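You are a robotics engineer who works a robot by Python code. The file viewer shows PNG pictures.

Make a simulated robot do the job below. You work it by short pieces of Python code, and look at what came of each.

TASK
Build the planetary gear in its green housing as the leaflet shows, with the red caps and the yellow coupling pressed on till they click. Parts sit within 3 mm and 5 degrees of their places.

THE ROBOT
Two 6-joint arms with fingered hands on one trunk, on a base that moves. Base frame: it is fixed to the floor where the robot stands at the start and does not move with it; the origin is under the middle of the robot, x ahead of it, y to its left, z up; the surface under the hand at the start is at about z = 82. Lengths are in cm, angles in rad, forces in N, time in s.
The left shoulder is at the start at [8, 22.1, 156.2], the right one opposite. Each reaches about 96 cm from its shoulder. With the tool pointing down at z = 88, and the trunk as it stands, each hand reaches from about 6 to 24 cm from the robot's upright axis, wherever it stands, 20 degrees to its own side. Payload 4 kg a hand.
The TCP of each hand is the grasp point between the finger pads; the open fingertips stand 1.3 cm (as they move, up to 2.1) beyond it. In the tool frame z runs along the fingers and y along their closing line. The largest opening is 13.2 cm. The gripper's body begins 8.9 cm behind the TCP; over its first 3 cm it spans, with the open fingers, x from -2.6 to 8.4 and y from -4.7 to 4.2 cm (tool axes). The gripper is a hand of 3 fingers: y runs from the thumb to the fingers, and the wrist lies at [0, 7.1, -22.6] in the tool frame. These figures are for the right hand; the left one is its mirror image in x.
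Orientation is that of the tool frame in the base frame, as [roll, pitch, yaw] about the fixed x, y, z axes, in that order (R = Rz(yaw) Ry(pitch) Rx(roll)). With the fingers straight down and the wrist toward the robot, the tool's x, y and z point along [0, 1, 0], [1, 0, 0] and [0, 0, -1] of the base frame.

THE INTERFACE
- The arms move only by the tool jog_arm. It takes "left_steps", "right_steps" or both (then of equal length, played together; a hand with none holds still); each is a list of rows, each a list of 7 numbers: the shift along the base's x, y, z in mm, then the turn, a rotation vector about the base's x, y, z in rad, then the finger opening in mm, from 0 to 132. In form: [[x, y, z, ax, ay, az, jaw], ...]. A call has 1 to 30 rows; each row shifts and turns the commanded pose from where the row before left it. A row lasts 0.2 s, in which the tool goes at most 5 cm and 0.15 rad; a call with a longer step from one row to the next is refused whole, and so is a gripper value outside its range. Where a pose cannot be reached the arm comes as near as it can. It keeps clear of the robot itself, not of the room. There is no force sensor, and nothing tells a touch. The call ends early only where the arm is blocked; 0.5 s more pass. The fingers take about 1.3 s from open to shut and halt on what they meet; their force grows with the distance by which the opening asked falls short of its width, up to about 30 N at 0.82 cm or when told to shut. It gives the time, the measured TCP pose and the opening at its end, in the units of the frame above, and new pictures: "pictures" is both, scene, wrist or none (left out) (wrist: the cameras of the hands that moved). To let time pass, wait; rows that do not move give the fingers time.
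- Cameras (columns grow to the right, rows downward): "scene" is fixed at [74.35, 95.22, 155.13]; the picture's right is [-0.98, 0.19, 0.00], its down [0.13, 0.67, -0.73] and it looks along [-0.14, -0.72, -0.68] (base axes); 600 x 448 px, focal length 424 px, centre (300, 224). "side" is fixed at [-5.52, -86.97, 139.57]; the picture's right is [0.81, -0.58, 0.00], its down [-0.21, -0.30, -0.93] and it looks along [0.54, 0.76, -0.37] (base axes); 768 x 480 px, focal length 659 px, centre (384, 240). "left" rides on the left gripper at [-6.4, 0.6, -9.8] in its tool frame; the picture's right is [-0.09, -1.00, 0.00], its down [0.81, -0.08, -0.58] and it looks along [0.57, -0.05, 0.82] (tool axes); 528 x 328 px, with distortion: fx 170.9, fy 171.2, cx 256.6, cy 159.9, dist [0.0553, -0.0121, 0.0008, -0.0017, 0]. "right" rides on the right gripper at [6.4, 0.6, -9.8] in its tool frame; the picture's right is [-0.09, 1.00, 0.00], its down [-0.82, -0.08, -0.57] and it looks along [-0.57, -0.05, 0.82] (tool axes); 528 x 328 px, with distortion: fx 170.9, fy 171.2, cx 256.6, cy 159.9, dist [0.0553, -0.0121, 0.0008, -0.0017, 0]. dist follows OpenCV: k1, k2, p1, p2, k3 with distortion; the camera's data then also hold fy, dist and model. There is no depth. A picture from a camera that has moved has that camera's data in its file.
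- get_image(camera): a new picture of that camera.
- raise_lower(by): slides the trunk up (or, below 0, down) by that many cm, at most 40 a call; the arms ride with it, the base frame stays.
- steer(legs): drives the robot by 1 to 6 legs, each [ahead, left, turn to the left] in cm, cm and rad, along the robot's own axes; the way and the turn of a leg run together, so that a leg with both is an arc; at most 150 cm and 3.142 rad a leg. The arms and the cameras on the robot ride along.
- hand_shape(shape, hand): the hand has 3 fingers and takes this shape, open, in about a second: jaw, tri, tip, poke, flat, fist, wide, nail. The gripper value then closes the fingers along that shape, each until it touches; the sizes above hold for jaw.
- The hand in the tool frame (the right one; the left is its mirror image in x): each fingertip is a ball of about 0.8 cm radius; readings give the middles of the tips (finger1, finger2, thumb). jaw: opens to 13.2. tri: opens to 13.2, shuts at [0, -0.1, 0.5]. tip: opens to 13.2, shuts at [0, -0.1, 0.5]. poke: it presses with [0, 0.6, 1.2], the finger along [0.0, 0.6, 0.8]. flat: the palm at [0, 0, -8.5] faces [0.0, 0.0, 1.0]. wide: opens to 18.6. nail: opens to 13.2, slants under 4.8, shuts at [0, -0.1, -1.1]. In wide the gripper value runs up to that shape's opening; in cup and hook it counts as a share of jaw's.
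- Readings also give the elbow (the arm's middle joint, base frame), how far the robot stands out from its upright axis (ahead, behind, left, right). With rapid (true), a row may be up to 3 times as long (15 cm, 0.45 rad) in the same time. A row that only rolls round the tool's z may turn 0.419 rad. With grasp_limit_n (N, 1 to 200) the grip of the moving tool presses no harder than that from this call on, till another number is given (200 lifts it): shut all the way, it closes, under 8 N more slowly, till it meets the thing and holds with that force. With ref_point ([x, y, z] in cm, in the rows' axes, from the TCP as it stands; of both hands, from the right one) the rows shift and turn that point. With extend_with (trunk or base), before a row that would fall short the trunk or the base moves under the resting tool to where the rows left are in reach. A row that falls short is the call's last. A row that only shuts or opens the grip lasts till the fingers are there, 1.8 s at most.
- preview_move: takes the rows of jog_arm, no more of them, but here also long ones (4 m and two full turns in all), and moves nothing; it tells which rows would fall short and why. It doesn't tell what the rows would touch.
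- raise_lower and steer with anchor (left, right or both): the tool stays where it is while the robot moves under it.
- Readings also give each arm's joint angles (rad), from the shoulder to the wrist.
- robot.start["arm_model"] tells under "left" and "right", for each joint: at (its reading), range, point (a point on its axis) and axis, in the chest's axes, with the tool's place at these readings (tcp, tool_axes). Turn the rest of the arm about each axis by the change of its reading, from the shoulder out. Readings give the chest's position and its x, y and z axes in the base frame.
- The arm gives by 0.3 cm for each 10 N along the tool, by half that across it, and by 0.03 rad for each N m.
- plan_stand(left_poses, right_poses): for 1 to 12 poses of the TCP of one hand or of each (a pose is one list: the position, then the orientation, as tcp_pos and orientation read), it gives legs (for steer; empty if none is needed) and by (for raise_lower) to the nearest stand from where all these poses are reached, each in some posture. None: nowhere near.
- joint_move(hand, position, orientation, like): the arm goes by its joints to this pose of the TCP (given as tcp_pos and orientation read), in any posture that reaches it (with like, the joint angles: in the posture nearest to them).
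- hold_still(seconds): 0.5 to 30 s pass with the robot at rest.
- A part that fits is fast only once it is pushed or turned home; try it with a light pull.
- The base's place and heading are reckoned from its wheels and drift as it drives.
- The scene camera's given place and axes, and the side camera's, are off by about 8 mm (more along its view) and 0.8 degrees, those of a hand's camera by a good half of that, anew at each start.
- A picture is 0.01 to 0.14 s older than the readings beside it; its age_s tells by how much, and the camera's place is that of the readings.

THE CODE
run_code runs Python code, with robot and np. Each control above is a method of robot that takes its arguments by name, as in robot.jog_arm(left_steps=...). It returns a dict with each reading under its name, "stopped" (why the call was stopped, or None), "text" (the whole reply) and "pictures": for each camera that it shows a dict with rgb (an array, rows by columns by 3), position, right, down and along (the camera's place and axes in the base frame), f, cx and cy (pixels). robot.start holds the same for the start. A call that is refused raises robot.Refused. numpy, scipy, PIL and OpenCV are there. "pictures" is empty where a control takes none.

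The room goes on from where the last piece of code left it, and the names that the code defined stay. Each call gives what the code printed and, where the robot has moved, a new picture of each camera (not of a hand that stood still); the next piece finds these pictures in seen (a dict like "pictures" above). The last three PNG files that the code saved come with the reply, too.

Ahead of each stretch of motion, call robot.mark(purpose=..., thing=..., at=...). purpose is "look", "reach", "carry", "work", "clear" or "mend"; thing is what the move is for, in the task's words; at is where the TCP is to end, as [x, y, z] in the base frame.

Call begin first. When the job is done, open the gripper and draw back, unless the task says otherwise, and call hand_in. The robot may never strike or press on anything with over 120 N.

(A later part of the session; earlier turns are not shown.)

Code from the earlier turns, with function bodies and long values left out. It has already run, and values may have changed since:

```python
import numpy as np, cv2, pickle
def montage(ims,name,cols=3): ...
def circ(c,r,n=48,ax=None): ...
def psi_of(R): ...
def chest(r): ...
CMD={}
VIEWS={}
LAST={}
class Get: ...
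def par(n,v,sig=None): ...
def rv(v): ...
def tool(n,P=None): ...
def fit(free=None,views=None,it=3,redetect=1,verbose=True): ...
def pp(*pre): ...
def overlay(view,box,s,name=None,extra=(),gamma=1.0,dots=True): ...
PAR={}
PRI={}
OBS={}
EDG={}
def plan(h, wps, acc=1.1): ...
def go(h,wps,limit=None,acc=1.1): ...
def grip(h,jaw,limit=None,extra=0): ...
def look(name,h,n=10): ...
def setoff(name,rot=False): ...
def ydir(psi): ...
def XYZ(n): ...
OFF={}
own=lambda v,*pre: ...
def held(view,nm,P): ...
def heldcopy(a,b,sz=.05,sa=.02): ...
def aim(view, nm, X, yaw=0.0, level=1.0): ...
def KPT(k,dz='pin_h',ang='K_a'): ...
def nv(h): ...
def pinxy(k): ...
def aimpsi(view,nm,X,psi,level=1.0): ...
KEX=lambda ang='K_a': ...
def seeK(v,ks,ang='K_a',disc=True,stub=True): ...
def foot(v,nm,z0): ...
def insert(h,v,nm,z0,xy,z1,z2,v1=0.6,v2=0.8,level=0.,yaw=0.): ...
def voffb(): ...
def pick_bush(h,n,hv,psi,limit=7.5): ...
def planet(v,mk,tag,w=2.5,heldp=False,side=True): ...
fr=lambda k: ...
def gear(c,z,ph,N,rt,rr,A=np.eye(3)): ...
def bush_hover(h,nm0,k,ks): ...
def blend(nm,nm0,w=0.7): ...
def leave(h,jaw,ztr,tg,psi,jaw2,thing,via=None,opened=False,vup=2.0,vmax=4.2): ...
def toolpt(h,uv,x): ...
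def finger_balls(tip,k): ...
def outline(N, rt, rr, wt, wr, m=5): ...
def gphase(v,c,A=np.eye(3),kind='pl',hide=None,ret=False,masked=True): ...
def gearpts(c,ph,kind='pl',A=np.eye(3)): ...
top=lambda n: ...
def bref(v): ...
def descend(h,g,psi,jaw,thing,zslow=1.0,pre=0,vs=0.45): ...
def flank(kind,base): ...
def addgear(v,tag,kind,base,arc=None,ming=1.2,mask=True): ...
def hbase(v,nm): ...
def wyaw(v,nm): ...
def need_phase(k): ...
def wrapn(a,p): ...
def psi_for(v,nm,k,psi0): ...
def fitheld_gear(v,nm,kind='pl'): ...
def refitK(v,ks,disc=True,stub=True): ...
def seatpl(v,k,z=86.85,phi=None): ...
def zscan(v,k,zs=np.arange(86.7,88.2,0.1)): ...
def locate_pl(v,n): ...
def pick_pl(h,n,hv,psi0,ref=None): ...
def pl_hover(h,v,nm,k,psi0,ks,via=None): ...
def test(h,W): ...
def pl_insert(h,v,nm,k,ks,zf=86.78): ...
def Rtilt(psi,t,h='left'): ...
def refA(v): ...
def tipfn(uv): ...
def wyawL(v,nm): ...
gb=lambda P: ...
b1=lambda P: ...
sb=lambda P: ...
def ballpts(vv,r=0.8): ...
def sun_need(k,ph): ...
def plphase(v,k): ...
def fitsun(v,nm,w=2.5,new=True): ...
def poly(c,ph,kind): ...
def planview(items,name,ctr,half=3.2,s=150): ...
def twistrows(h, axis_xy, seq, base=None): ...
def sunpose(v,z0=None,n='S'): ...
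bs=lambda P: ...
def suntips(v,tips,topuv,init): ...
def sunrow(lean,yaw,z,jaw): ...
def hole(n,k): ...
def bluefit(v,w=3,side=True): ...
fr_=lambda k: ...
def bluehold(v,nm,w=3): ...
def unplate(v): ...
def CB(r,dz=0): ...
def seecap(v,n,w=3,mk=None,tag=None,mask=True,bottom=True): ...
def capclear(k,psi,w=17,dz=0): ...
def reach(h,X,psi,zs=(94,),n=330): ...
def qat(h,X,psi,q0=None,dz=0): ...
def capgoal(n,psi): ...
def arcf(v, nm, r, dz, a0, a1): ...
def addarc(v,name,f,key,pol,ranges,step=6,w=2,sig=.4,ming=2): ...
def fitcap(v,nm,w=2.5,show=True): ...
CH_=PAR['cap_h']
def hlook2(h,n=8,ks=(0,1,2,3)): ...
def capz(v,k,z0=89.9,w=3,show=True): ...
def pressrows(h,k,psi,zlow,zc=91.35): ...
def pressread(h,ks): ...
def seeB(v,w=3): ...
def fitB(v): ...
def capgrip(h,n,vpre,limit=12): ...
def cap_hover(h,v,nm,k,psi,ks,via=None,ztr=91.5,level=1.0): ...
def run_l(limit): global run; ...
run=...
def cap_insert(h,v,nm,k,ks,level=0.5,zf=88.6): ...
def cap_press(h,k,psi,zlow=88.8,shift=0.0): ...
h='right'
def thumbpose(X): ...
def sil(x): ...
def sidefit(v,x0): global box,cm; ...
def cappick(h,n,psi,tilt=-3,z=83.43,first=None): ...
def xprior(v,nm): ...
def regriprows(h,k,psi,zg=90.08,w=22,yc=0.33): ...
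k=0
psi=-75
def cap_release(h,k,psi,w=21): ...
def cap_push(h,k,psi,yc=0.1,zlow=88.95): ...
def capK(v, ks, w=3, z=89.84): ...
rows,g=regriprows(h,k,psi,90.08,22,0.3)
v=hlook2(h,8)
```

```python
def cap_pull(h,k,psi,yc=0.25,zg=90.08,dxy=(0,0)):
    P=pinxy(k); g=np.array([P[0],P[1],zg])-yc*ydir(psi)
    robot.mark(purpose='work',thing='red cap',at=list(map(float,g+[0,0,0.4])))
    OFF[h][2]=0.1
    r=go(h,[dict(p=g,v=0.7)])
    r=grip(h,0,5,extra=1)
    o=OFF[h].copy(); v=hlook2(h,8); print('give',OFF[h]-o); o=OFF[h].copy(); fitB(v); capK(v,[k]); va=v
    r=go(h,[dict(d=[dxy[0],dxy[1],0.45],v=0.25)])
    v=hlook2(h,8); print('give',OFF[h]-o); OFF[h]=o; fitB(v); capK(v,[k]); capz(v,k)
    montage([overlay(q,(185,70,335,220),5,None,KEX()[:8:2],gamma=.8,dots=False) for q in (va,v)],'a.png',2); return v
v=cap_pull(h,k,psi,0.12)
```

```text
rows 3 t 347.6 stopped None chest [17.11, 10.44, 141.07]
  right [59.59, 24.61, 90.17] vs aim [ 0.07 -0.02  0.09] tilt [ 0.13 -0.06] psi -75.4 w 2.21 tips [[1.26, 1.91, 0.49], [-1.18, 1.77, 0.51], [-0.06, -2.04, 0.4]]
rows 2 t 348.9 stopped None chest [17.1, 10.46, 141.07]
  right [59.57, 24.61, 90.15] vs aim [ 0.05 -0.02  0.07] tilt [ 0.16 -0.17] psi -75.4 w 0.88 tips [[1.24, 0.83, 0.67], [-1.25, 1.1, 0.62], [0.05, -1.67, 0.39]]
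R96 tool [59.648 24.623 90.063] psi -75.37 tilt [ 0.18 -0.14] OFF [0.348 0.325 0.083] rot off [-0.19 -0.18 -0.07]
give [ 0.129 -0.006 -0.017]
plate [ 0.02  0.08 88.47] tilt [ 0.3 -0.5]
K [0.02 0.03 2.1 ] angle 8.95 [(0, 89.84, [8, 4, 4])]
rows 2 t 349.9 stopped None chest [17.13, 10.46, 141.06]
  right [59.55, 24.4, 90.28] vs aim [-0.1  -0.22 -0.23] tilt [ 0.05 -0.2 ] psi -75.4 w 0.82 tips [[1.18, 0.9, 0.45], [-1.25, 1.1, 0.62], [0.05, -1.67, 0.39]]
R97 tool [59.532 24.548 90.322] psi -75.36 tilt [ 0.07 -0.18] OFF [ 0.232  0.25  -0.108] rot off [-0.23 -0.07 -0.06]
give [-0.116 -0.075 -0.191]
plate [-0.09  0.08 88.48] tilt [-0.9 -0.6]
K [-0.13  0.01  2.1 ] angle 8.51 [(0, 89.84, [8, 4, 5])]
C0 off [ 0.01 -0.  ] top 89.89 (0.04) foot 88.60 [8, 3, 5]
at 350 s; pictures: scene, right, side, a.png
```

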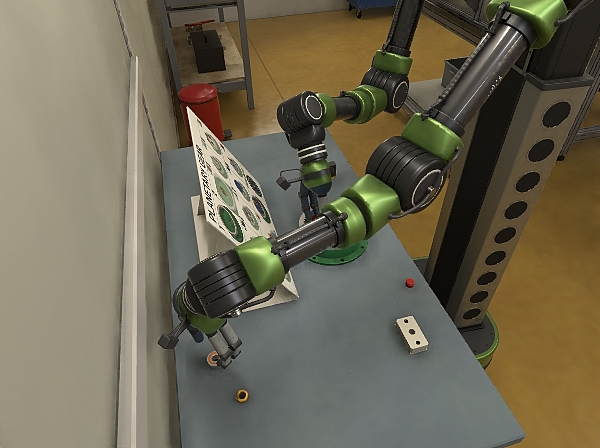

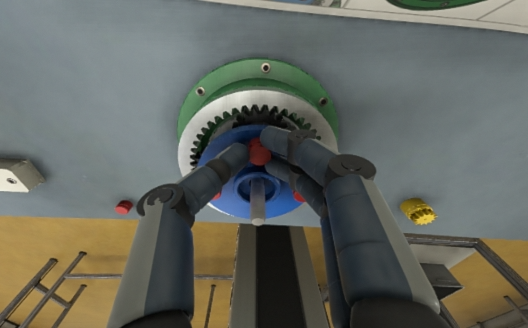

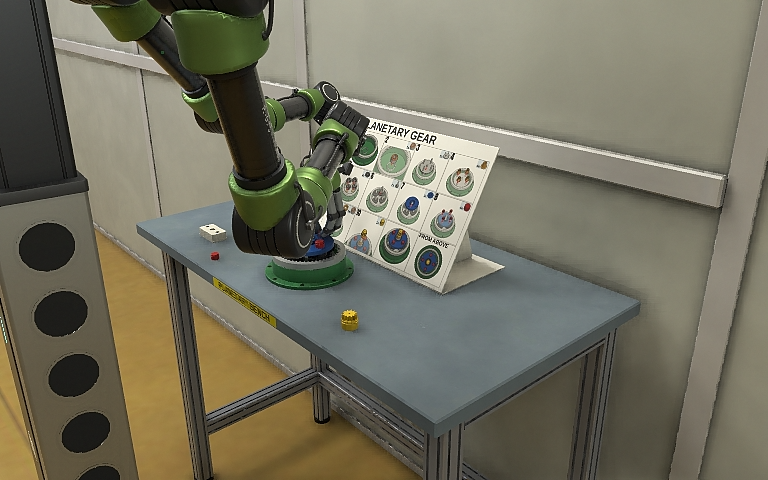

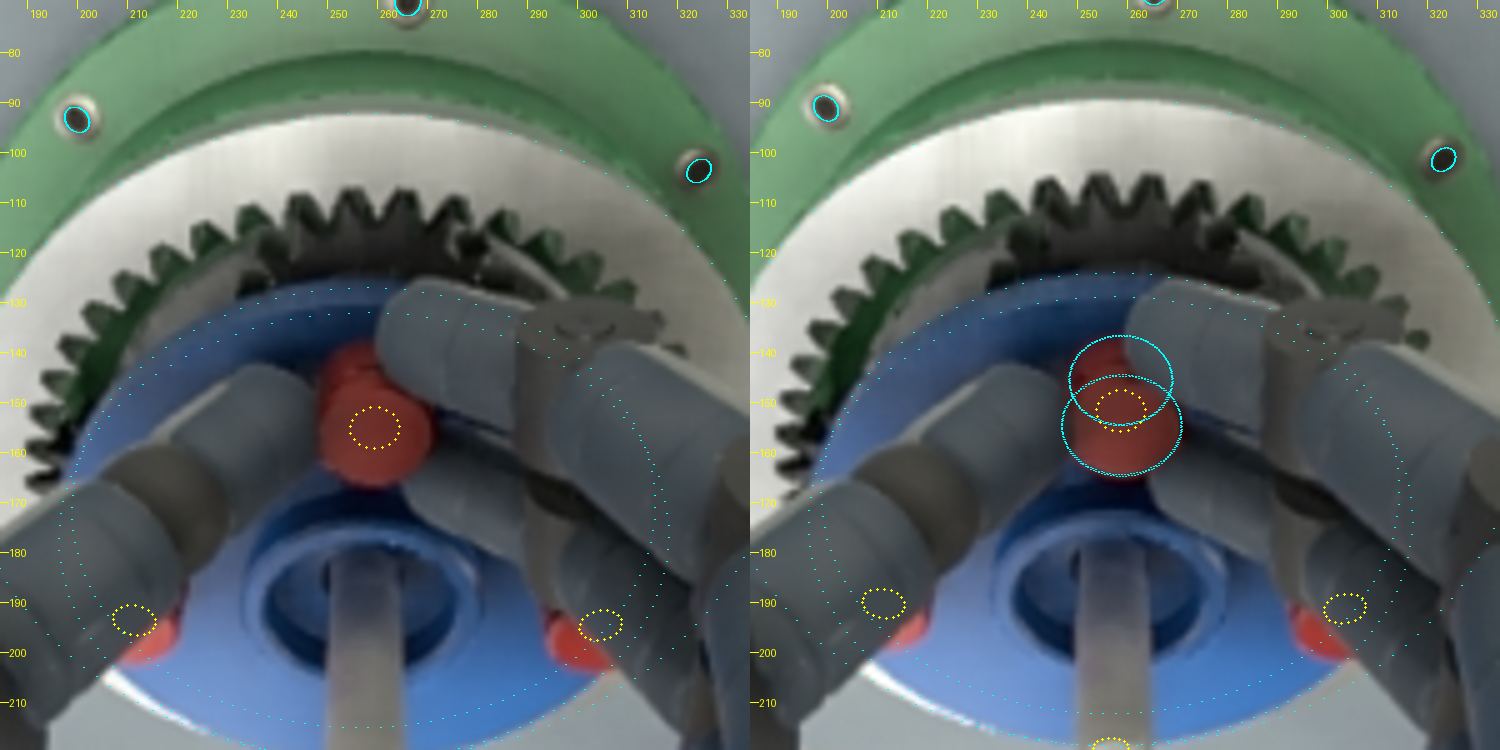

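```python
n='capC'
OFF[h]=np.array([0.3,0.28,0.08])
t0=CMD[h][0]+OFF[h]
for ps in (-45,-55,-65,-75):
    tg=np.array([PAR[n+'.x'],PAR[n+'.y'],86.6])-0.33*ydir(ps)
    W=[dict(p=[t0[0],t0[1],92.8],v=1.5,r=0.8,r2=3),dict(p=[t0[0]-2,t0[1]+8,93.5],v=4,r=4),dict(p=[tg[0]+2,tg[1]-1.5,91.5],psi=ps,jaw=32,v=4.4,r=4),dict(p=tg,R=Rtilt(ps,-3,h),jaw=36,v=2.5),dict(p=tg-[0,0,3.2],v=2.5)]
    print(ps,test(h,W)); print(np.round(qat(h,tg-[0,0,3.2],ps)[0],2))
r=LAST['r']; print(r['left_elbow'] if 'left_elbow' in r else [k_ for k_ in r.keys()])
print([ (np.round(j['range'],2).tolist()) for j in robot.start['arm_model']['right']['joints']] if 'joints' in robot.start['arm_model']['right'] else robot.start['arm_model']['right'].keys())
for ps in (-60,-70,-80,-85,-90,-100,-110): print(ps,capclear(2,ps,19.5))
```

```text
-45 right hand would fall short: row 10, 11, 12, 13, 14, 15, 16 (row 10: the arm would meet the other arm; short by 1.9 cm and 0.07 rad; the last pose is in reach with the trunk moved by 5.0 cm; with exte
[-1.14  0.44  0.    1.16  0.66 -1.37  1.87]
-55 right hand would fall short: row 10, 11, 12, 13, 14, 15, 16, 17 (row 10: the arm would meet the other arm; short by 1.7 cm and 0.035 rad; the last pose is in reach with the trunk moved by 5.0 cm; with
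[-1.15  0.41  0.    1.21  0.62 -1.27  2.03]
-65 right hand would fall short: row 9, 10, 11, 12, 13, 14 (row 9: the arm would meet the other arm; short by 0.4 cm and 0.0 rad; another posture of the arm reaches the last pose; with extend_with the rob
[-1.16  0.38  0.    1.26  0.55 -1.18  2.21]
-75 right hand would fall short: row 9, 10, 11, 12, 13, 14, 15, 16 (row 9: the arm would meet the other arm; short by 0.4 cm and 0.0 rad; another posture of the arm reaches the last pose; with extend_with
[-1.18  0.35  0.    1.29  0.45 -1.1   2.4 ]
[48.47, 43.09, 113.56]
dict_keys(['at', 'range', 'point', 'axis', 'slides', 'tcp', 'tool_axes'])
-60 ('hub', np.float64(-0.21))
-70 ('hub', np.float64(0.05))
-80 ('hub', np.float64(0.36))
-85 ('hub', np.float64(0.52))
-90 ('hub', np.float64(0.68))
-100 ('hub', np.float64(1.01))
-110 ('hub', np.float64(0.68))
at 350 s; pictures: scene, side
```

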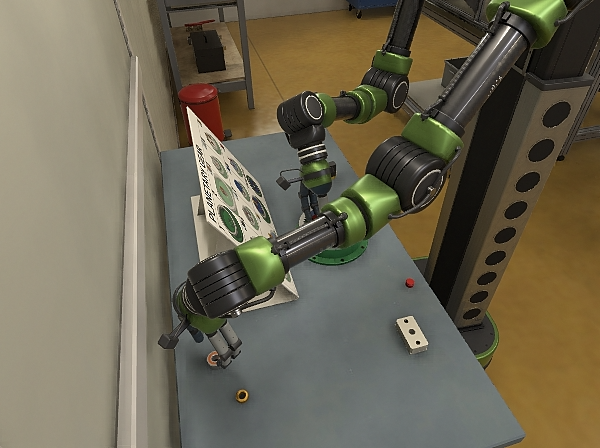

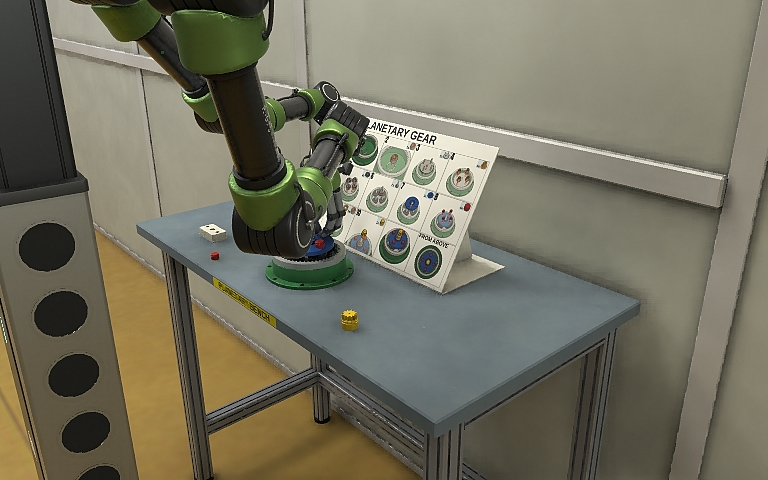

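```python
M=robot.start['arm_model']
def chain(hh,q):
    m=M[hh]; pts=[np.array(p,float) for p in m['point']]+[np.array(m['tcp'],float)]; ax=[np.array(a,float) for a in m['axis']]
    for i in range(7):
        if i==2: continue
        R=rv(ax[i]/np.linalg.norm(ax[i])*(q[i]-m['at'][i])); o=pts[i].copy()
        for j in range(i+1,8): pts[j]=o+R@(pts[j]-o)
        for j in range(i+1,7): ax[j]=R@ax[j]
    return np.array(pts)
def segd(a,b,c,d):
    u=np.linspace(0,1,25)[:,None]; A=a+(b-a)*u; B=c+(d-c)*u; return np.linalg.norm(A[:,None]-B[None],axis=2).min()
cp,cR=chest(LAST['r'])
def pts_at(hh,X,psi,dz=0):
    q,e=qat(hh,X,psi,dz=dz); return chain(hh,q)@cR.T+cp+[0,0,dz],q,e
def gap(PL,PR):
    sg=lambda P:[(P[1],P[3]),(P[3],P[5]),(P[5],P[6]),(P[6],P[7])]
    D=np.array([[segd(*a,*b) for b in sg(PR)] for a in sg(PL)]); return round(D.min(),1),np.unravel_index(D.argmin(),D.shape)
PL,q,e=pts_at('left',[84.6,52.1,87.5],132); print(PL.round(1),q.round(2),e)
# calibrate on the previewed path
ps=-65; tg=np.array([PAR[n+'.x'],PAR[n+'.y'],86.6])-0.33*ydir(ps)
W=[dict(p=[t0[0],t0[1],92.8],v=1.5,r=0.8,r2=3),dict(p=[t0[0]-2,t0[1]+8,93.5],v=4,r=4),dict(p=[tg[0]+2,tg[1]-1.5,91.5],psi=ps,jaw=32,v=4.4,r=4),dict(p=tg,R=Rtilt(ps,-3,h),jaw=36,v=2.5),dict(p=tg-[0,0,3.2],v=2.5)]
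for i,(p,R,j) in enumerate(plan(h,W)):
    PR,q,e=pts_at('right',p,psi_of(R)); print(i+1,p.round(1),gap(PL,PR),q.round(2))
```

```text
[[ 24.6  32.4 151.4]
 [ 24.6  32.4 141.1]
 [ 31.   35.3 132.3]
 [ 48.7  43.3 114.2]
 [ 58.7  47.8 110.3]
 [ 79.9  57.3 110.1]
 [ 82.9  54.  104.7]
 [ 84.6  52.1  87.5]] [ 0.42  0.68  0.    0.88  0.68 -1.37  1.8 ] 1.1208492454466537e-05
1 [59.3 24.3 91.3] (np.float64(24.8), (np.int64(1), np.int64(2))) [-0.68  0.26  0.    1.66  0.63 -1.59  2.11]
2 [59.2 24.8 92.5] (np.float64(24.1), (np.int64(1), np.int64(2))) [-0.69  0.27  0.    1.67  0.63 -1.6   2.13]
3 [58.9 26.  92.8] (np.float64(22.8), (np.int64(1), np.int64(2))) [-0.71  0.29  0.    1.66  0.62 -1.59  2.15]
4 [58.5 27.3 93. ] (np.float64(21.5), (np.int64(1), np.int64(2))) [-0.73  0.31  0.    1.64  0.61 -1.58  2.17]
5 [58.  29.2 93.1] (np.float64(19.5), (np.int64(1), np.int64(2))) [-0.77  0.33  0.    1.61  0.6  -1.55  2.19]
6 [56.9 31.5 93.2] (np.float64(17.0), (np.int64(1), np.int64(2))) [-0.82  0.36  0.    1.58  0.58 -1.52  2.22]
7 [55.2 33.4 93.1] (np.float64(14.7), (np.int64(1), np.int64(2))) [-0.87  0.37  0.    1.56  0.57 -1.5   2.24]
8 [53.  34.8 92.8] (np.float64(12.7), (np.int64(0), np.int64(2))) [-0.92  0.36  0.    1.56  0.56 -1.49  2.25]
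9 [50.2 36.5 92.4] (np.float64(10.6), (np.int64(0), np.int64(2))) [-0.98  0.36  0.    1.55  0.55 -1.46  2.27]
10 [47.8 37.9 92. ] (np.float64(9.2), (np.int64(0), np.int64(2))) [-1.03  0.36  0.    1.54  0.54 -1.44  2.28]
11 [45.9 39.1 91.7] (np.float64(8.7), (np.int64(0), np.int64(2))) [-1.07  0.36  0.    1.52  0.53 -1.43  2.29]
12 [44.2 40.1 90.8] (np.float64(8.6), (np.int64(0), np.int64(2))) [-1.11  0.36  0.    1.49  0.53 -1.39  2.29]
13 [43.  41.  89.3] (np.float64(9.0), (np.int64(0), np.int64(2))) [-1.14  0.36  0.    1.45  0.52 -1.34  2.28]
14 [42.1 41.6 87.2] (np.float64(9.8), (np.int64(0), np.int64(1))) [-1.16  0.36  0.    1.39  0.52 -1.28  2.27]
15 [41.8 41.8 85.3] (np.float64(10.9), (np.int64(0), np.int64(1))) [-1.17  0.36  0.    1.33  0.53 -1.23  2.25]
16 [41.8 41.8 83.9] (np.float64(11.7), (np.int64(0), np.int64(1))) [-1.17  0.36  0.    1.29  0.54 -1.2   2.23]
17 [41.8 41.8 83.3] (np.float64(12.2), (np.int64(0), np.int64(1))) [-1.17  0.37  0.    1.27  0.54 -1.18  2.22]
at 350 s; pictures: none, as the robot has not moved
```

```python
path=[np.array(p) for p in ([53,35,92],[48,38,89.5],[44,40.5,88],[42.1,42,86.6],[42.1,42,83.4])]
def mingap(PL,ps,dz): return min(gap(PL,pts_at('right',p,ps,dz)[0])[0] for p in path)
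for dz in (0,4,6,8,10):
    PL=pts_at('left',[84.6,52.1,87.5+dz],132,dz)[0]; PLa=pts_at('left',[84.6,52.1,87.5],132,dz)[0]
    print('trunk',dz,'riding',[mingap(PL,ps,dz) for ps in(-60,-80,-95)],'anchored',[mingap(PLa,ps,dz) for ps in(-60,-80,-95)])
    print('   bear2',[np.round(a,2) for a in qat('left',[84.6,52.1,83.5],132,dz=dz)],'spacer',[np.round(a,2) for a in qat('left',[80.2,60.2,82],132,dz=dz)])
    print('   capC',[np.round(qat('right',[42.1,42,83.4],ps,dz=dz)[0],2) for ps in(-80,-95)])
for X in ([84.6,52,95],[78,58,94],[70,58,94],[70,65,94],[62,62,94],[60,70,94]):
    PL,q,e=pts_at('left',X,132); print(X,PL[3].round(1),q.round(2),[mingap(PL,ps,0) for ps in(-60,-80,-95)])
```

```text
trunk 0 riding [np.float64(9.5), np.float64(10.6), np.float64(10.9)] anchored [np.float64(9.5), np.float64(10.6), np.float64(10.9)]
   bear2 [array([ 0.42,  0.72,  0.  ,  0.69,  0.7 , -1.25,  1.71]), np.float64(0.01)] spacer [array([ 0.58,  0.75,  0.  ,  0.59,  0.72, -1.29,  1.54]), np.float64(0.0)]
   capC [array([-1.19,  0.34,  0.  ,  1.31,  0.4 , -1.07,  2.5 ]), array([-1.22,  0.32,  0.  ,  1.35,  0.2 , -0.99,  2.83])]
trunk 4 riding [np.float64(11.8), np.float64(12.9), np.float64(13.5)] anchored [np.float64(12.9), np.float64(14.1), np.float64(14.6)]
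   bear2 [array([ 0.42,  0.88,  0.  ,  0.25,  0.79, -1.04,  1.5 ]), np.float64(0.01)] spacer [array([ 0.58,  0.91,  0.  ,  0.16,  0.79, -1.09,  1.34]), np.float64(1.18)]
   capC [array([-1.19,  0.35,  0.  ,  1.18,  0.43, -0.96,  2.44]), array([-1.22,  0.33,  0.  ,  1.22,  0.22, -0.87,  2.8 ])]
trunk 6 riding [np.float64(13.2), np.float64(14.2), np.float64(14.8)] anchored [np.float64(15.7), np.float64(16.8), np.float64(17.1)]
   bear2 [array([ 0.42,  0.9 ,  0.  ,  0.16,  0.81, -0.98,  1.44]), np.float64(1.46)] spacer [array([ 0.58,  0.88,  0.  ,  0.16,  0.79, -1.06,  1.33]), np.float64(2.24)]
   capC [array([-1.19,  0.36,  0.  ,  1.1 ,  0.45, -0.9 ,  2.41]), array([-1.22,  0.34,  0.  ,  1.14,  0.23, -0.81,  2.78])]
trunk 8 riding [np.float64(14.7), np.float64(15.6), np.float64(16.0)] anchored [np.float64(20.9), np.float64(21.9), np.float64(22.0)]
   bear2 [array([ 0.42,  0.89,  0.  ,  0.12,  0.82, -0.94,  1.42]), np.float64(2.5)] spacer [array([ 0.58,  0.86,  0.  ,  0.16,  0.79, -1.03,  1.31]), np.float64(3.32)]
   capC [array([-1.19,  0.38,  0.  ,  1.02,  0.47, -0.83,  2.37]), array([-1.22,  0.35,  0.  ,  1.06,  0.25, -0.74,  2.76])]
trunk 10 riding [np.float64(30.8), np.float64(31.5), np.float64(31.6)] anchored [np.float64(20.3), np.float64(21.2), np.float64(21.4)]
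   bear2 [array([ 0.42,  0.77,  0.  ,  0.33,  0.76, -1.  ,  1.51]), np.float64(3.64)] spacer [array([ 0.58,  0.75,  0.  ,  0.33,  0.74, -1.08,  1.38]), np.float64(4.48)]
   capC [array([-1.19,  0.4 ,  0.  ,  0.92,  0.51, -0.77,  2.32]), array([-1.22,  0.38,  0.  ,  0.96,  0.27, -0.67,  2.73])]
[84.6, 52, 95] [ 48.6  43.2 114.1] [ 0.42  0.67  0.    1.11  0.66 -1.54  1.94] [np.float64(9.3), np.float64(10.4), np.float64(10.7)]
[78, 58, 94] [ 44.5  45.  111.6] [ 0.57  0.57  0.    1.25  0.69 -1.66  1.86] [np.float64(8.8), np.float64(9.4), np.float64(9.6)]
[70, 58, 94] [ 38.8  43.1 107.8] [ 0.65  0.39  0.    1.55  0.72 -1.8   1.87] [np.float64(7.0), np.float64(6.6), np.float64(6.2)]
[70, 65, 94] [ 40.5  47.2 110.3] [ 0.75  0.51  0.    1.35  0.72 -1.81  1.75] [np.float64(10.2), np.float64(10.3), np.float64(10.2)]
[62, 62, 94] [ 34.8  43.2 106.4] [ 0.82  0.31  0.    1.67  0.75 -1.93  1.78] [np.float64(9.3), np.float64(8.9), np.float64(8.4)]
[60, 70, 94] [ 35.8  48.  108.6] [ 0.95  0.43  0.    1.48  0.75 -1.97  1.64] [np.float64(12.2), np.float64(11.9), np.float64(11.6)]
at 350 s; pictures: none, as the robot has not moved
```

```python
robot.mark(purpose='clear',thing='red cap',at=[59.6,24.6,95.0])
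r=grip(h,24,12)
assert r['right_width']>2.0
a={s:np.array(r[s+'_tcp_pos']) for s in('left','right')}
r=robot.raise_lower(by=4.5); LAST['r']=r
print(r['stopped'],r['chest position'],{s:(np.array(r[s+'_tcp_pos'])-a[s]).round(2) for s in a})
for s in a: CMD[s][0]=CMD[s][0]+[0,0,4.5]
v=hlook2(h,8); fitB(v); capK(v,[0]); 
overlay(v,(175,50,345,215),6,'a.png',KEX()[:8:2],gamma=.8,dots=False)
ps=-85; t0=CMD[h][0]+OFF[h]; tg=np.array([PAR[n+'.x'],PAR[n+'.y'],86.6])-0.33*ydir(ps)
W=[dict(p=[56.5,30.5,93.5],v=4,r=4),dict(p=[49,37.5,89],psi=ps,jaw=32,v=4.4,r=5),dict(p=tg,R=Rtilt(ps,-3,h),jaw=36,v=3)]
print(test(h,W+[dict(p=tg-[0,0,3.2],v=2.5)]))
```

```text
rows 1 t 351.1 stopped None chest [17.11, 10.45, 141.07]
  right [59.54, 24.5, 90.51] vs aim [-0.06 -0.08 -0.  ] tilt [ 0.13 -0.06] psi -75.4 w 2.55 tips [[1.19, 2.01, 0.54], [-1.19, 1.94, 0.44], [-0.02, -2.26, 0.36]]
None [17.05, 10.56, 145.53] {'left': array([-0.03, -0.1 ,  4.3 ]), 'right': array([-0.07, -0.06,  4.47])}
R98 tool [59.513 24.594 94.93 ] psi -75.41 tilt [ 0.09 -0.16] OFF [0.213 0.297 0.   ] rot off [-0.21 -0.09 -0.11]
plate [-0.09  0.1  88.55] tilt [-1.5 -0.5]
K [0.02 0.03 2.1 ] angle 8.18 [(0, 89.84, [17, 8, 11])]
every row is in reach
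at 352 s; pictures: scene, right, left, side, a.png
```

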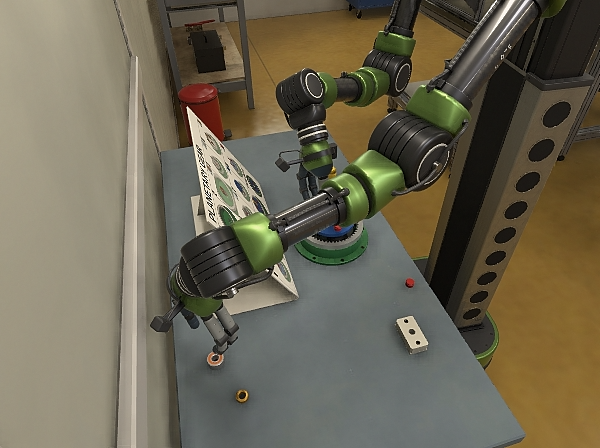

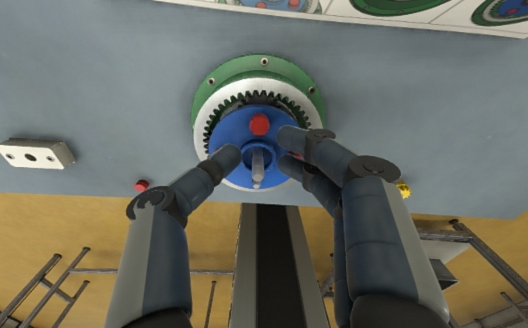

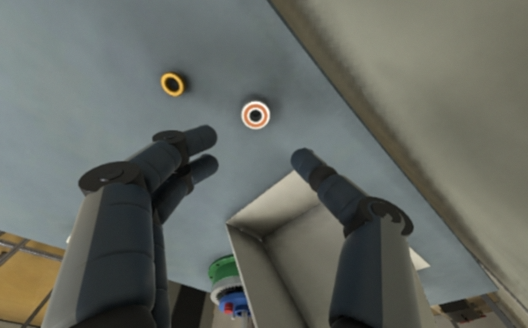

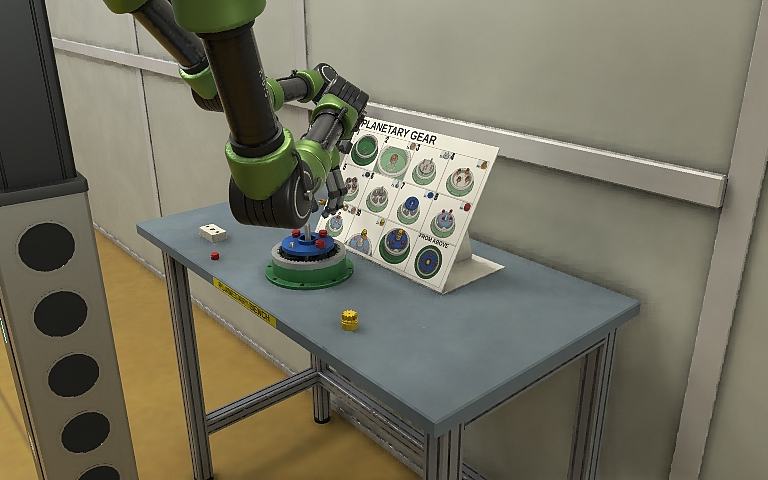

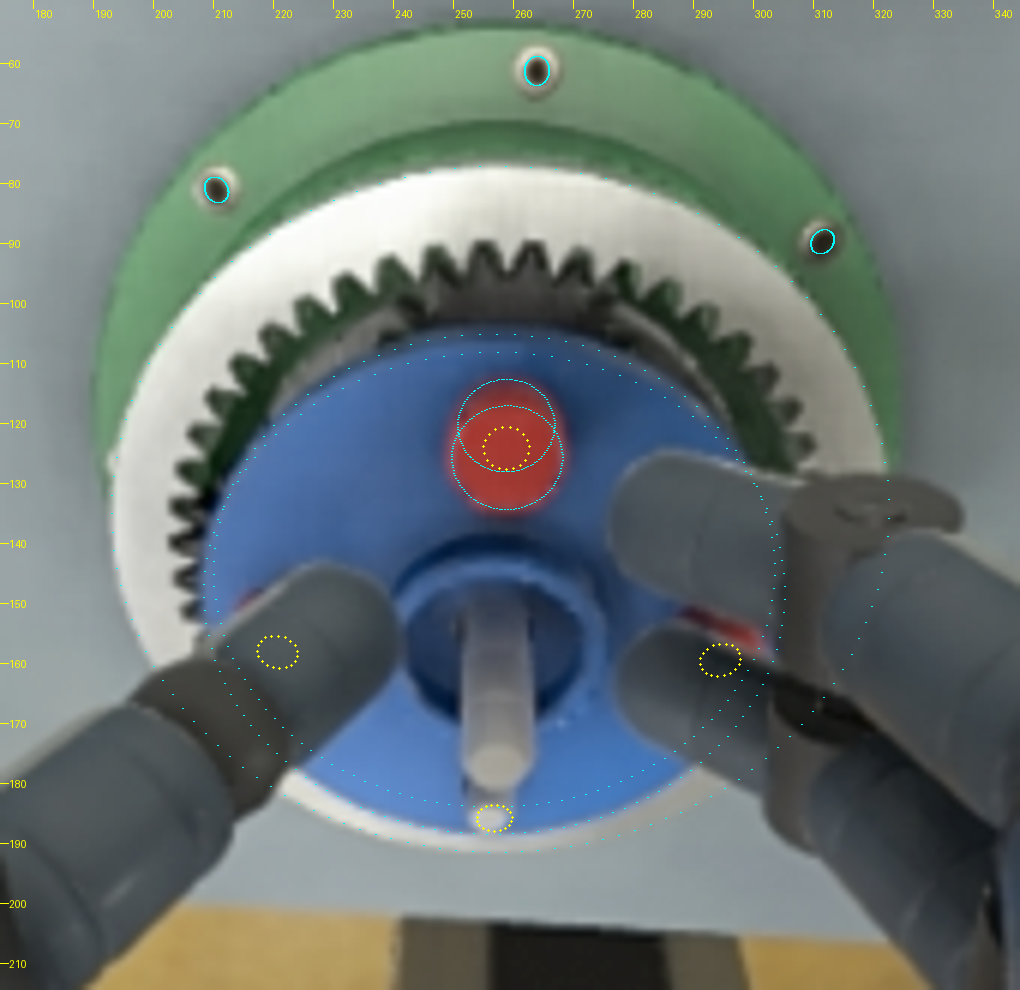

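```python
vB3=nv('left'); look(vB3,'left',10)
OFF[h]=np.array([0.27,0.3,0.05])
robot.mark(purpose='reach',thing='red cap',at=list(map(float,tg)))
r=go(h,W); psi=ps
v=nv(h); look(v,h,10); seecap(v,n,8); fit(own(n),[v],redetect=1,verbose=0); seecap(v,n,3); fit(own(v,n),[v],redetect=3,verbose=0); pp(n+'.'); setoff(v)
overlay(v,(215,85,305,175),9,'a.png',gamma=.8)
```

```text
rows 13 t 355.2 stopped None chest [16.95, 10.46, 145.66]
  right [42.29, 42.02, 86.56] vs aim [ 0.07 -0.13 -0.04] tilt [ 0.25 -3.06] psi -85.4 w 3.6 tips [[1.14, 2.64, 0.46], [-1.23, 2.64, 0.47], [-0.05, -2.76, 0.44]]
capC.x=42.211(0.082)  capC.y=41.769(0.076)  capC.z=82.975(0.062)
R99 tool [42.267 41.961 86.626] psi -85.30 tilt [ 0.24 -3.1 ] OFF [0.314 0.112 0.076] rot off [-0.16  0.01  0.  ]
at 355 s; pictures: scene, right, side, a.png
```

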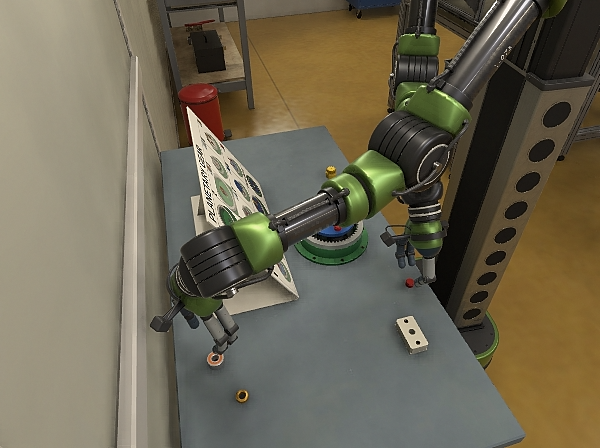

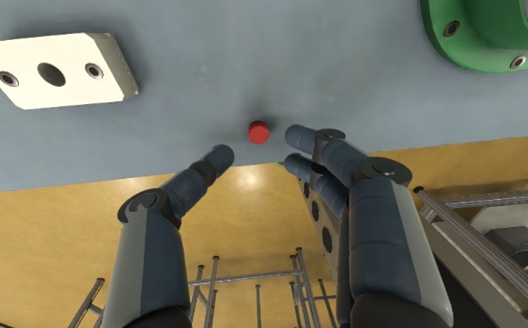

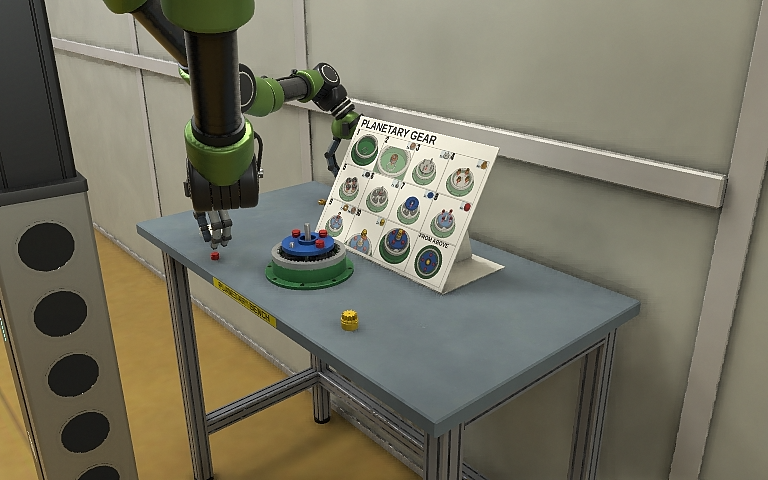

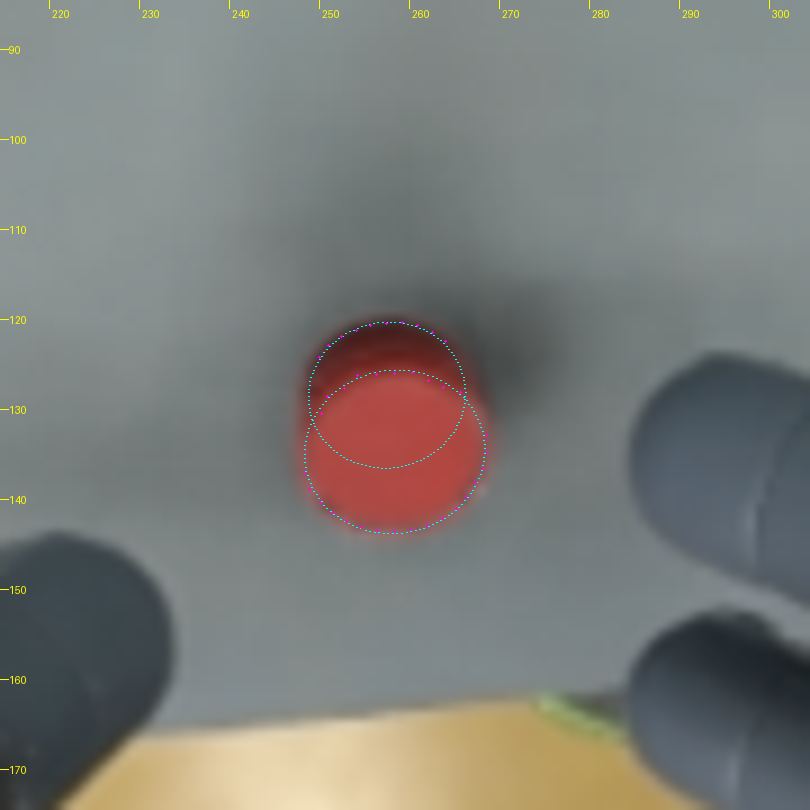

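```python
vpre=cappick(h,n,psi,tilt=-3,z=83.46)
im=overlay(vpre,(215,105,305,195),9,'a.png',gamma=.8)
v,nm=capgrip(h,n,vpre,limit=12)
print(VIEWS[v]['tips'])
```

```text
rows 6 t 356.8 stopped None chest [16.95, 10.44, 145.66]
  right [42.17, 42.2, 83.55] vs aim [-0.01  0.1   0.09] tilt [ 0.24 -2.95] psi -85.4 w 2.6 tips [[1.21, 2.06, 0.58], [-1.16, 2.05, 0.51], [0.02, -2.21, 0.43]]
R100 tool [42.155 42.176 83.521] psi -85.32 tilt [ 0.22 -2.95] OFF [0.287 0.19  0.137] rot off [-0.01  0.02 -0.02]
miss [-0.027  0.079  0.061]
rows 2 t 358.5 stopped None chest [16.95, 10.45, 145.65]
  right [42.05, 42.02, 83.47] vs aim [-0.11 -0.16 -0.05] tilt [ 0.31 -3.05] psi -85.2 w 1.01 tips [[1.16, 1.15, 0.44], [-1.18, 1.07, 0.45], [-0.08, -1.23, 0.29]]
hR101.x=-0.067(0.017)  hR101.y=0.237(0.015)  hR101.z=0.348(0.020)  hR101.a=0.092(0.033)  hR101.b=-0.007(0.016)
n [14, 8, 12] foot [42.096 41.964 81.904] tilt [ 0.6 -2.2]
[[ 1.16  1.15  0.44]
 [-1.18  1.07  0.45]
 [-0.08 -1.23  0.29]]
at 358 s; pictures: scene, right, side, a.png, b.png
```

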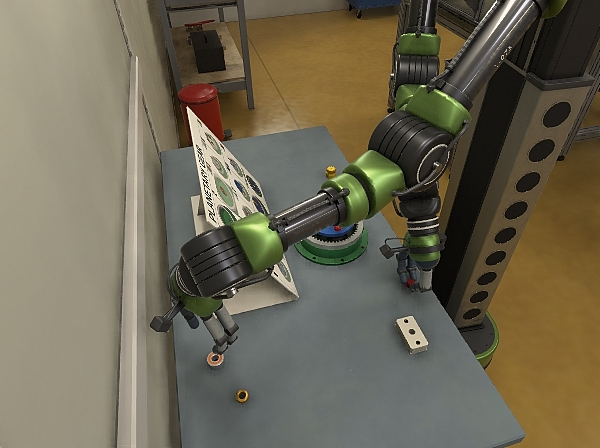

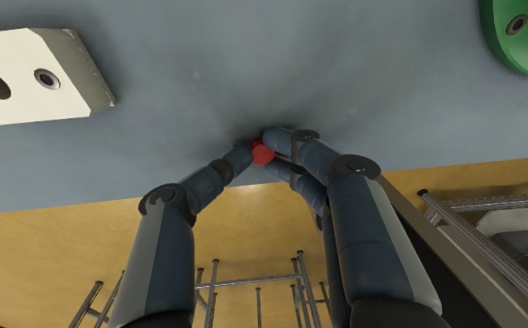

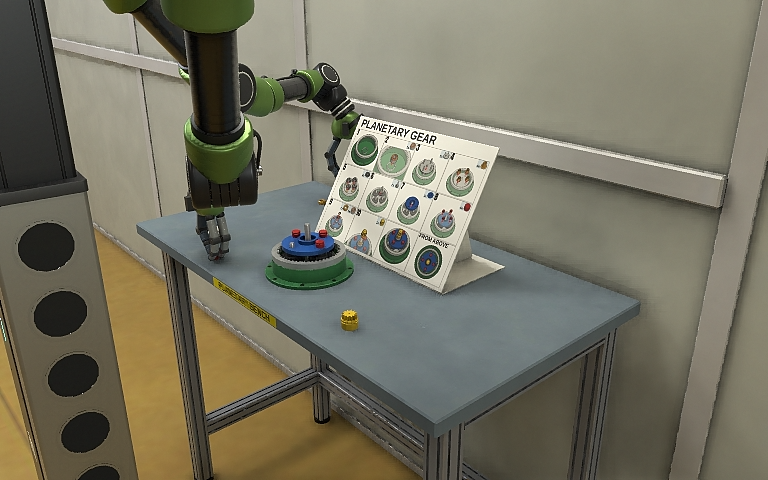

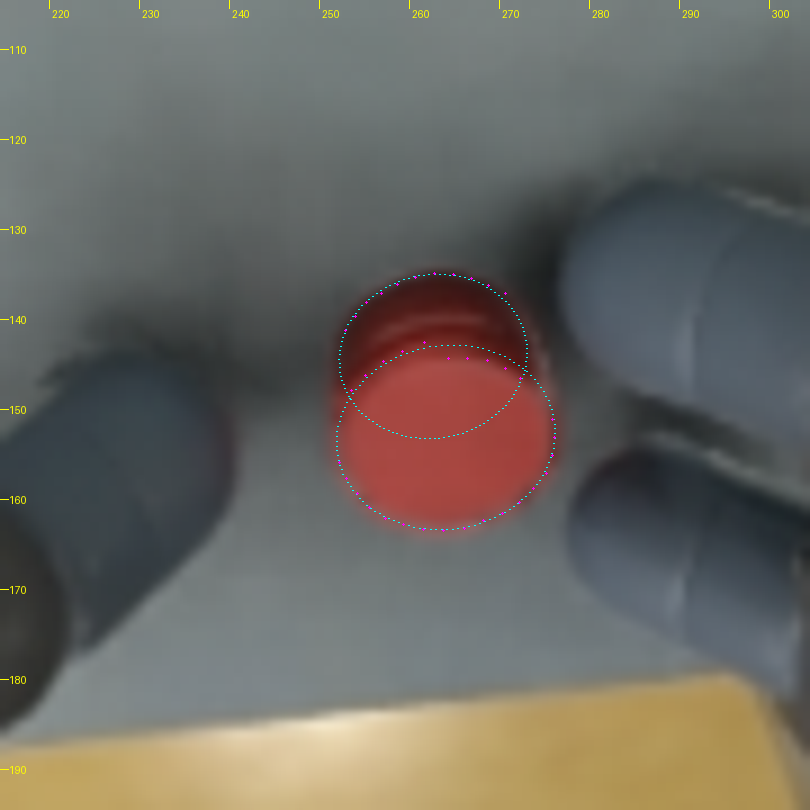

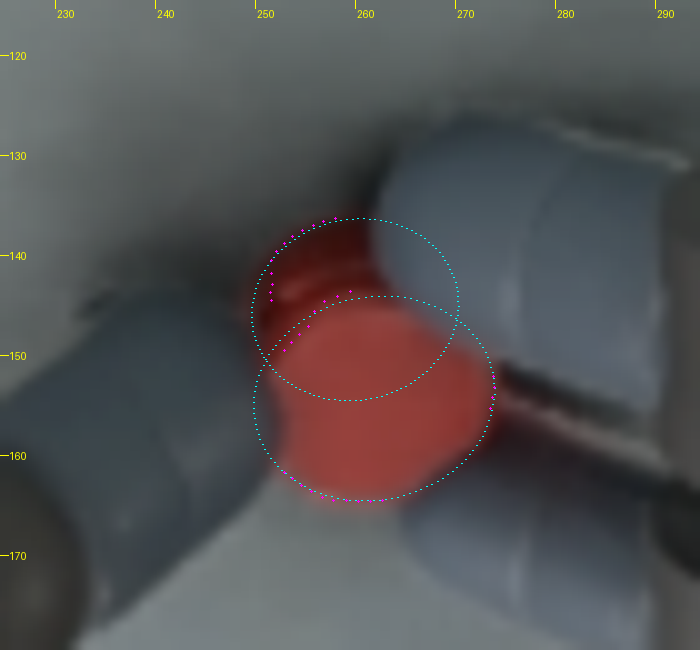

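```python
OFF[h]=np.array([0.3,0.25,0.08])
k=2; psi=-92; P=pinxy(k); PAR[nm+'.a']=0.11
c,A=held(v,nm,Get(PAR)); p0=psi_of(tool(v)[1])
W=[dict(aimpsi(v,nm,[c[0],c[1],86.5],p0,0),v=2.0,r=2,r2=4),dict(aimpsi(v,nm,[48.3,30,91.3+CH_],(p0+psi)/2,0.6),v=4.4,r=4),dict(aimpsi(v,nm,[P[0],P[1],91.3+CH_],psi,1),v=3.5,r=2.5,r2=0.8),dict(aimpsi(v,nm,[P[0],P[1],P[2]+0.6+CH_],psi,1),v=1.0)]
t=test(h,W); print(t); assert t.startswith('every')
robot.mark(purpose='carry',thing='red cap',at=list(map(float,W[-1]['p'])))
r=go(h,W)
nm0=nm; v=hlook2(h,10); nm='h'+v; heldcopy(nm0,nm,0.06,0.04); print('xprior',xprior(v,nm)); fitcap(v,nm); capK(v,[0,1,3])
print('foot - pin',foot(v,nm,CH_)-pinxy(k))
ex=[circ(pinxy(k)*[1,1,0]+[0,0,z],r_,30) for z,r_ in ((88.52,.48),(89.43,.36))]
montage([overlay(v,(235,115,290,175),12,None,ex,gamma=.8),overlay(v,(175,30,345,205),4,None,KEX()[:8:2],gamma=.8)],'a.png',2)
```

```text
every row is in reach
rows 14 t 361.8 stopped None chest [16.92, 10.53, 145.67]
  right [51.7, 23.57, 91.65] vs aim [ 0.02 -0.06  0.01] tilt [ 0.18 -6.28] psi -92.0 w 0.95 tips [[1.16, 1.15, 0.44], [-1.13, 0.92, 0.49], [-0.08, -1.23, 0.29]]
R102 tool [51.67  23.596 91.601] psi -91.98 tilt [ 0.22 -6.17] OFF [0.294 0.211 0.043] rot off [-0.   -0.02  0.09]
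xprior 0.07834930309984114
hR102.x=0.025(0.026)  hR102.y=0.203(0.014)  hR102.z=0.292(0.041)  hR102.a=0.084(0.025)  hR102.b=-0.044(0.018)
n [14, 8, 12] foot [51.642 23.333 90.05 ] tilt [2.1 1.3]
K [0.   0.09 2.1 ] angle 7.61 [(0, 89.84, [5, 10, 0]), (1, 89.84, [16, 10, 7]), (3, 89.84, [17, 9, 8])]
foot - pin [ 0.058 -0.127  0.616]
at 362 s; pictures: scene, right, side, a.png
```

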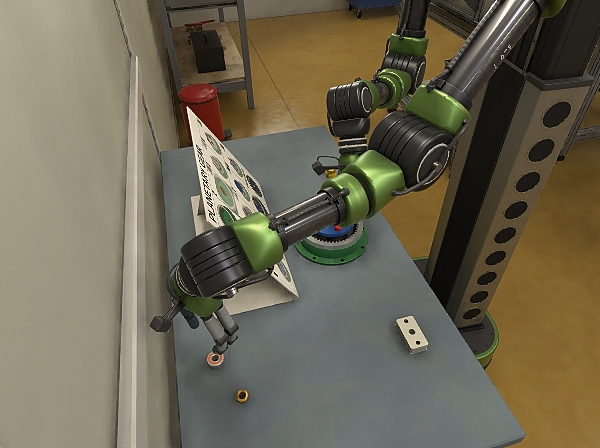

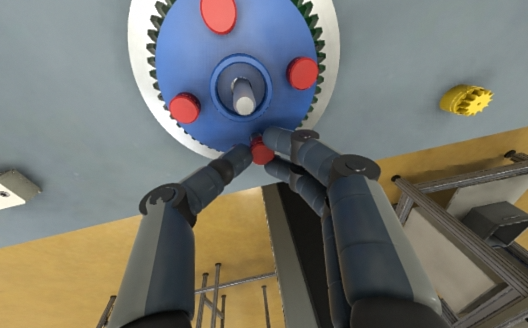

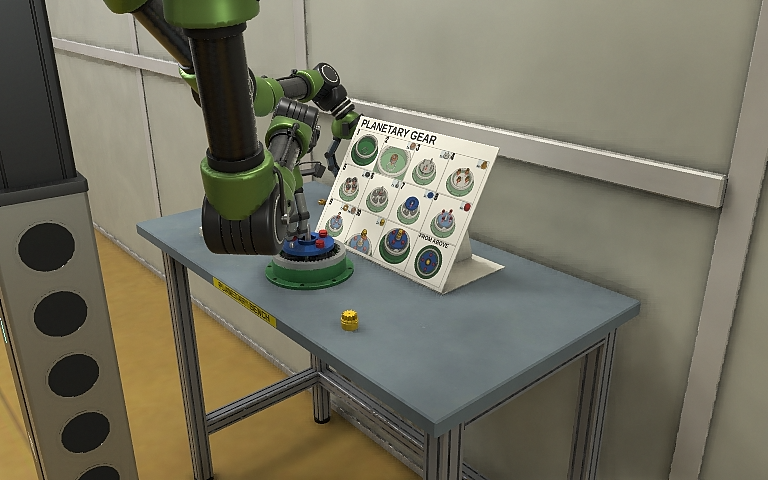

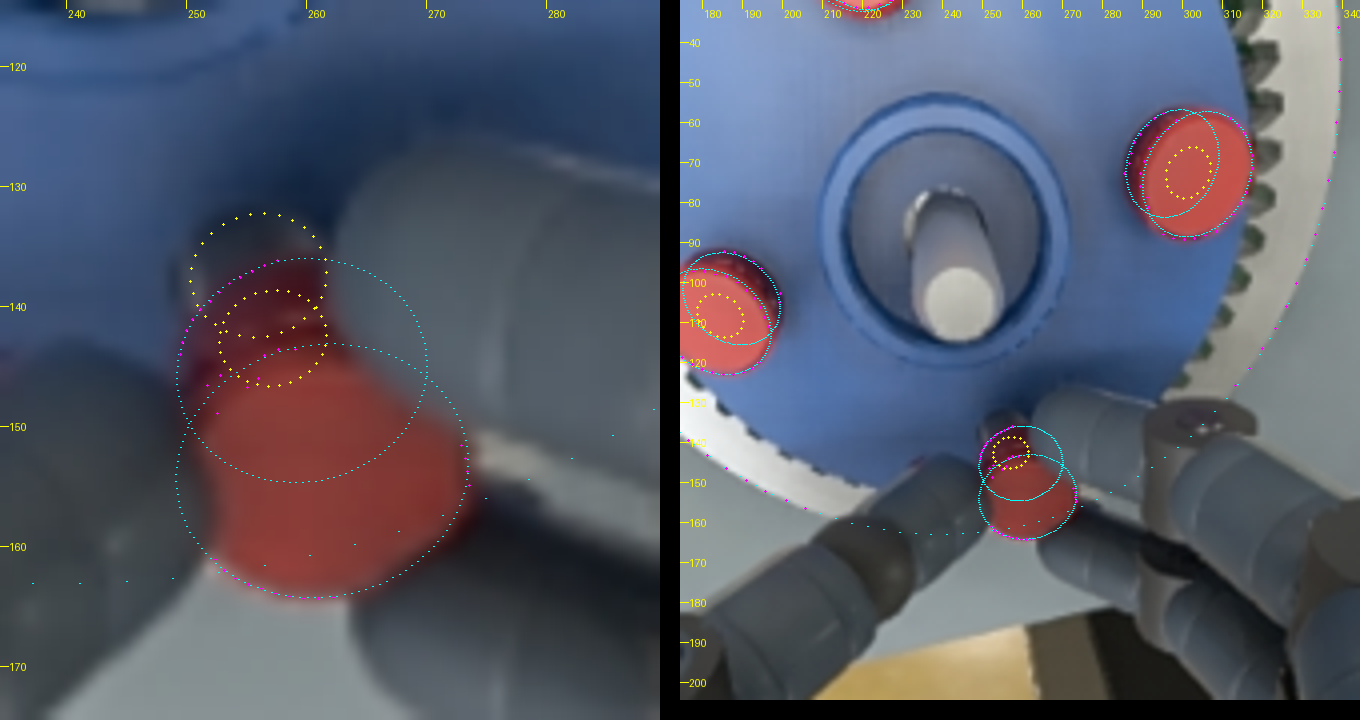

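```python
vHub=v
P=pinxy(k); c,A=held(v,nm,Get(PAR)); d=A[:,2]*CH_*[1,1,0]*0.6
W=[dict(aim(v,nm,np.array([P[0],P[1],89.75+CH_])+d,0,0.3),v=0.4),dict(aim(v,nm,np.array([P[0],P[1],89.5+CH_])+d,0,0.3),v=0.25),dict(aim(v,nm,np.array([P[0],P[1],88.62+CH_])+d*.6,0,0.3),v=0.3)]
r=go(h,W)
o=OFF[h].copy(); nm0=nm; v=hlook2(h,8); print('give',OFF[h]-o); nm='h'+v; heldcopy(nm0,nm,0.15,0.04); PRI[nm+'.x']=(PAR[nm+'.x'],0.04); fitcap(v,nm); OFF[h]=o; capK(v,[0,1,3])
print('foot - pin',foot(v,nm,CH_)-pinxy(k))
montage([overlay(v,(235,115,290,175),12,None,gamma=.8),overlay(v,(175,30,345,205),4,None,KEX()[:8:2],gamma=.8,dots=False)],'a.png',2)
```

```text
rows 6 t 363.4 stopped None chest [16.92, 10.53, 145.67]
  right [51.6, 23.7, 90.23] vs aim [ 0.02 -0.    0.06] tilt [ 0.78 -5.84] psi -92.0 w 0.95 tips [[1.16, 1.15, 0.44], [-1.13, 0.92, 0.49], [-0.08, -1.23, 0.29]]
R103 tool [51.561 23.735 90.223] psi -91.97 tilt [ 0.8  -5.85] OFF [0.277 0.244 0.093] rot off [-0.06  0.05  0.16]
give [-0.018  0.032  0.05 ]
hR103.x=0.049(0.030)  hR103.y=0.209(0.013)  hR103.z=0.272(0.049)  hR103.a=0.087(0.028)  hR103.b=-0.058(0.018)
n [14, 8, 10] foot [51.553 23.48  88.693] tilt [2.4 0.8]
K [0.01 0.09 2.1 ] angle 7.66 [(0, 89.84, [3, 10, 0]), (1, 89.84, [17, 10, 8]), (3, 89.84, [17, 9, 10])]
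foot - pin [-0.037  0.02  -0.741]
at 363 s; pictures: scene, right, side, a.png
```

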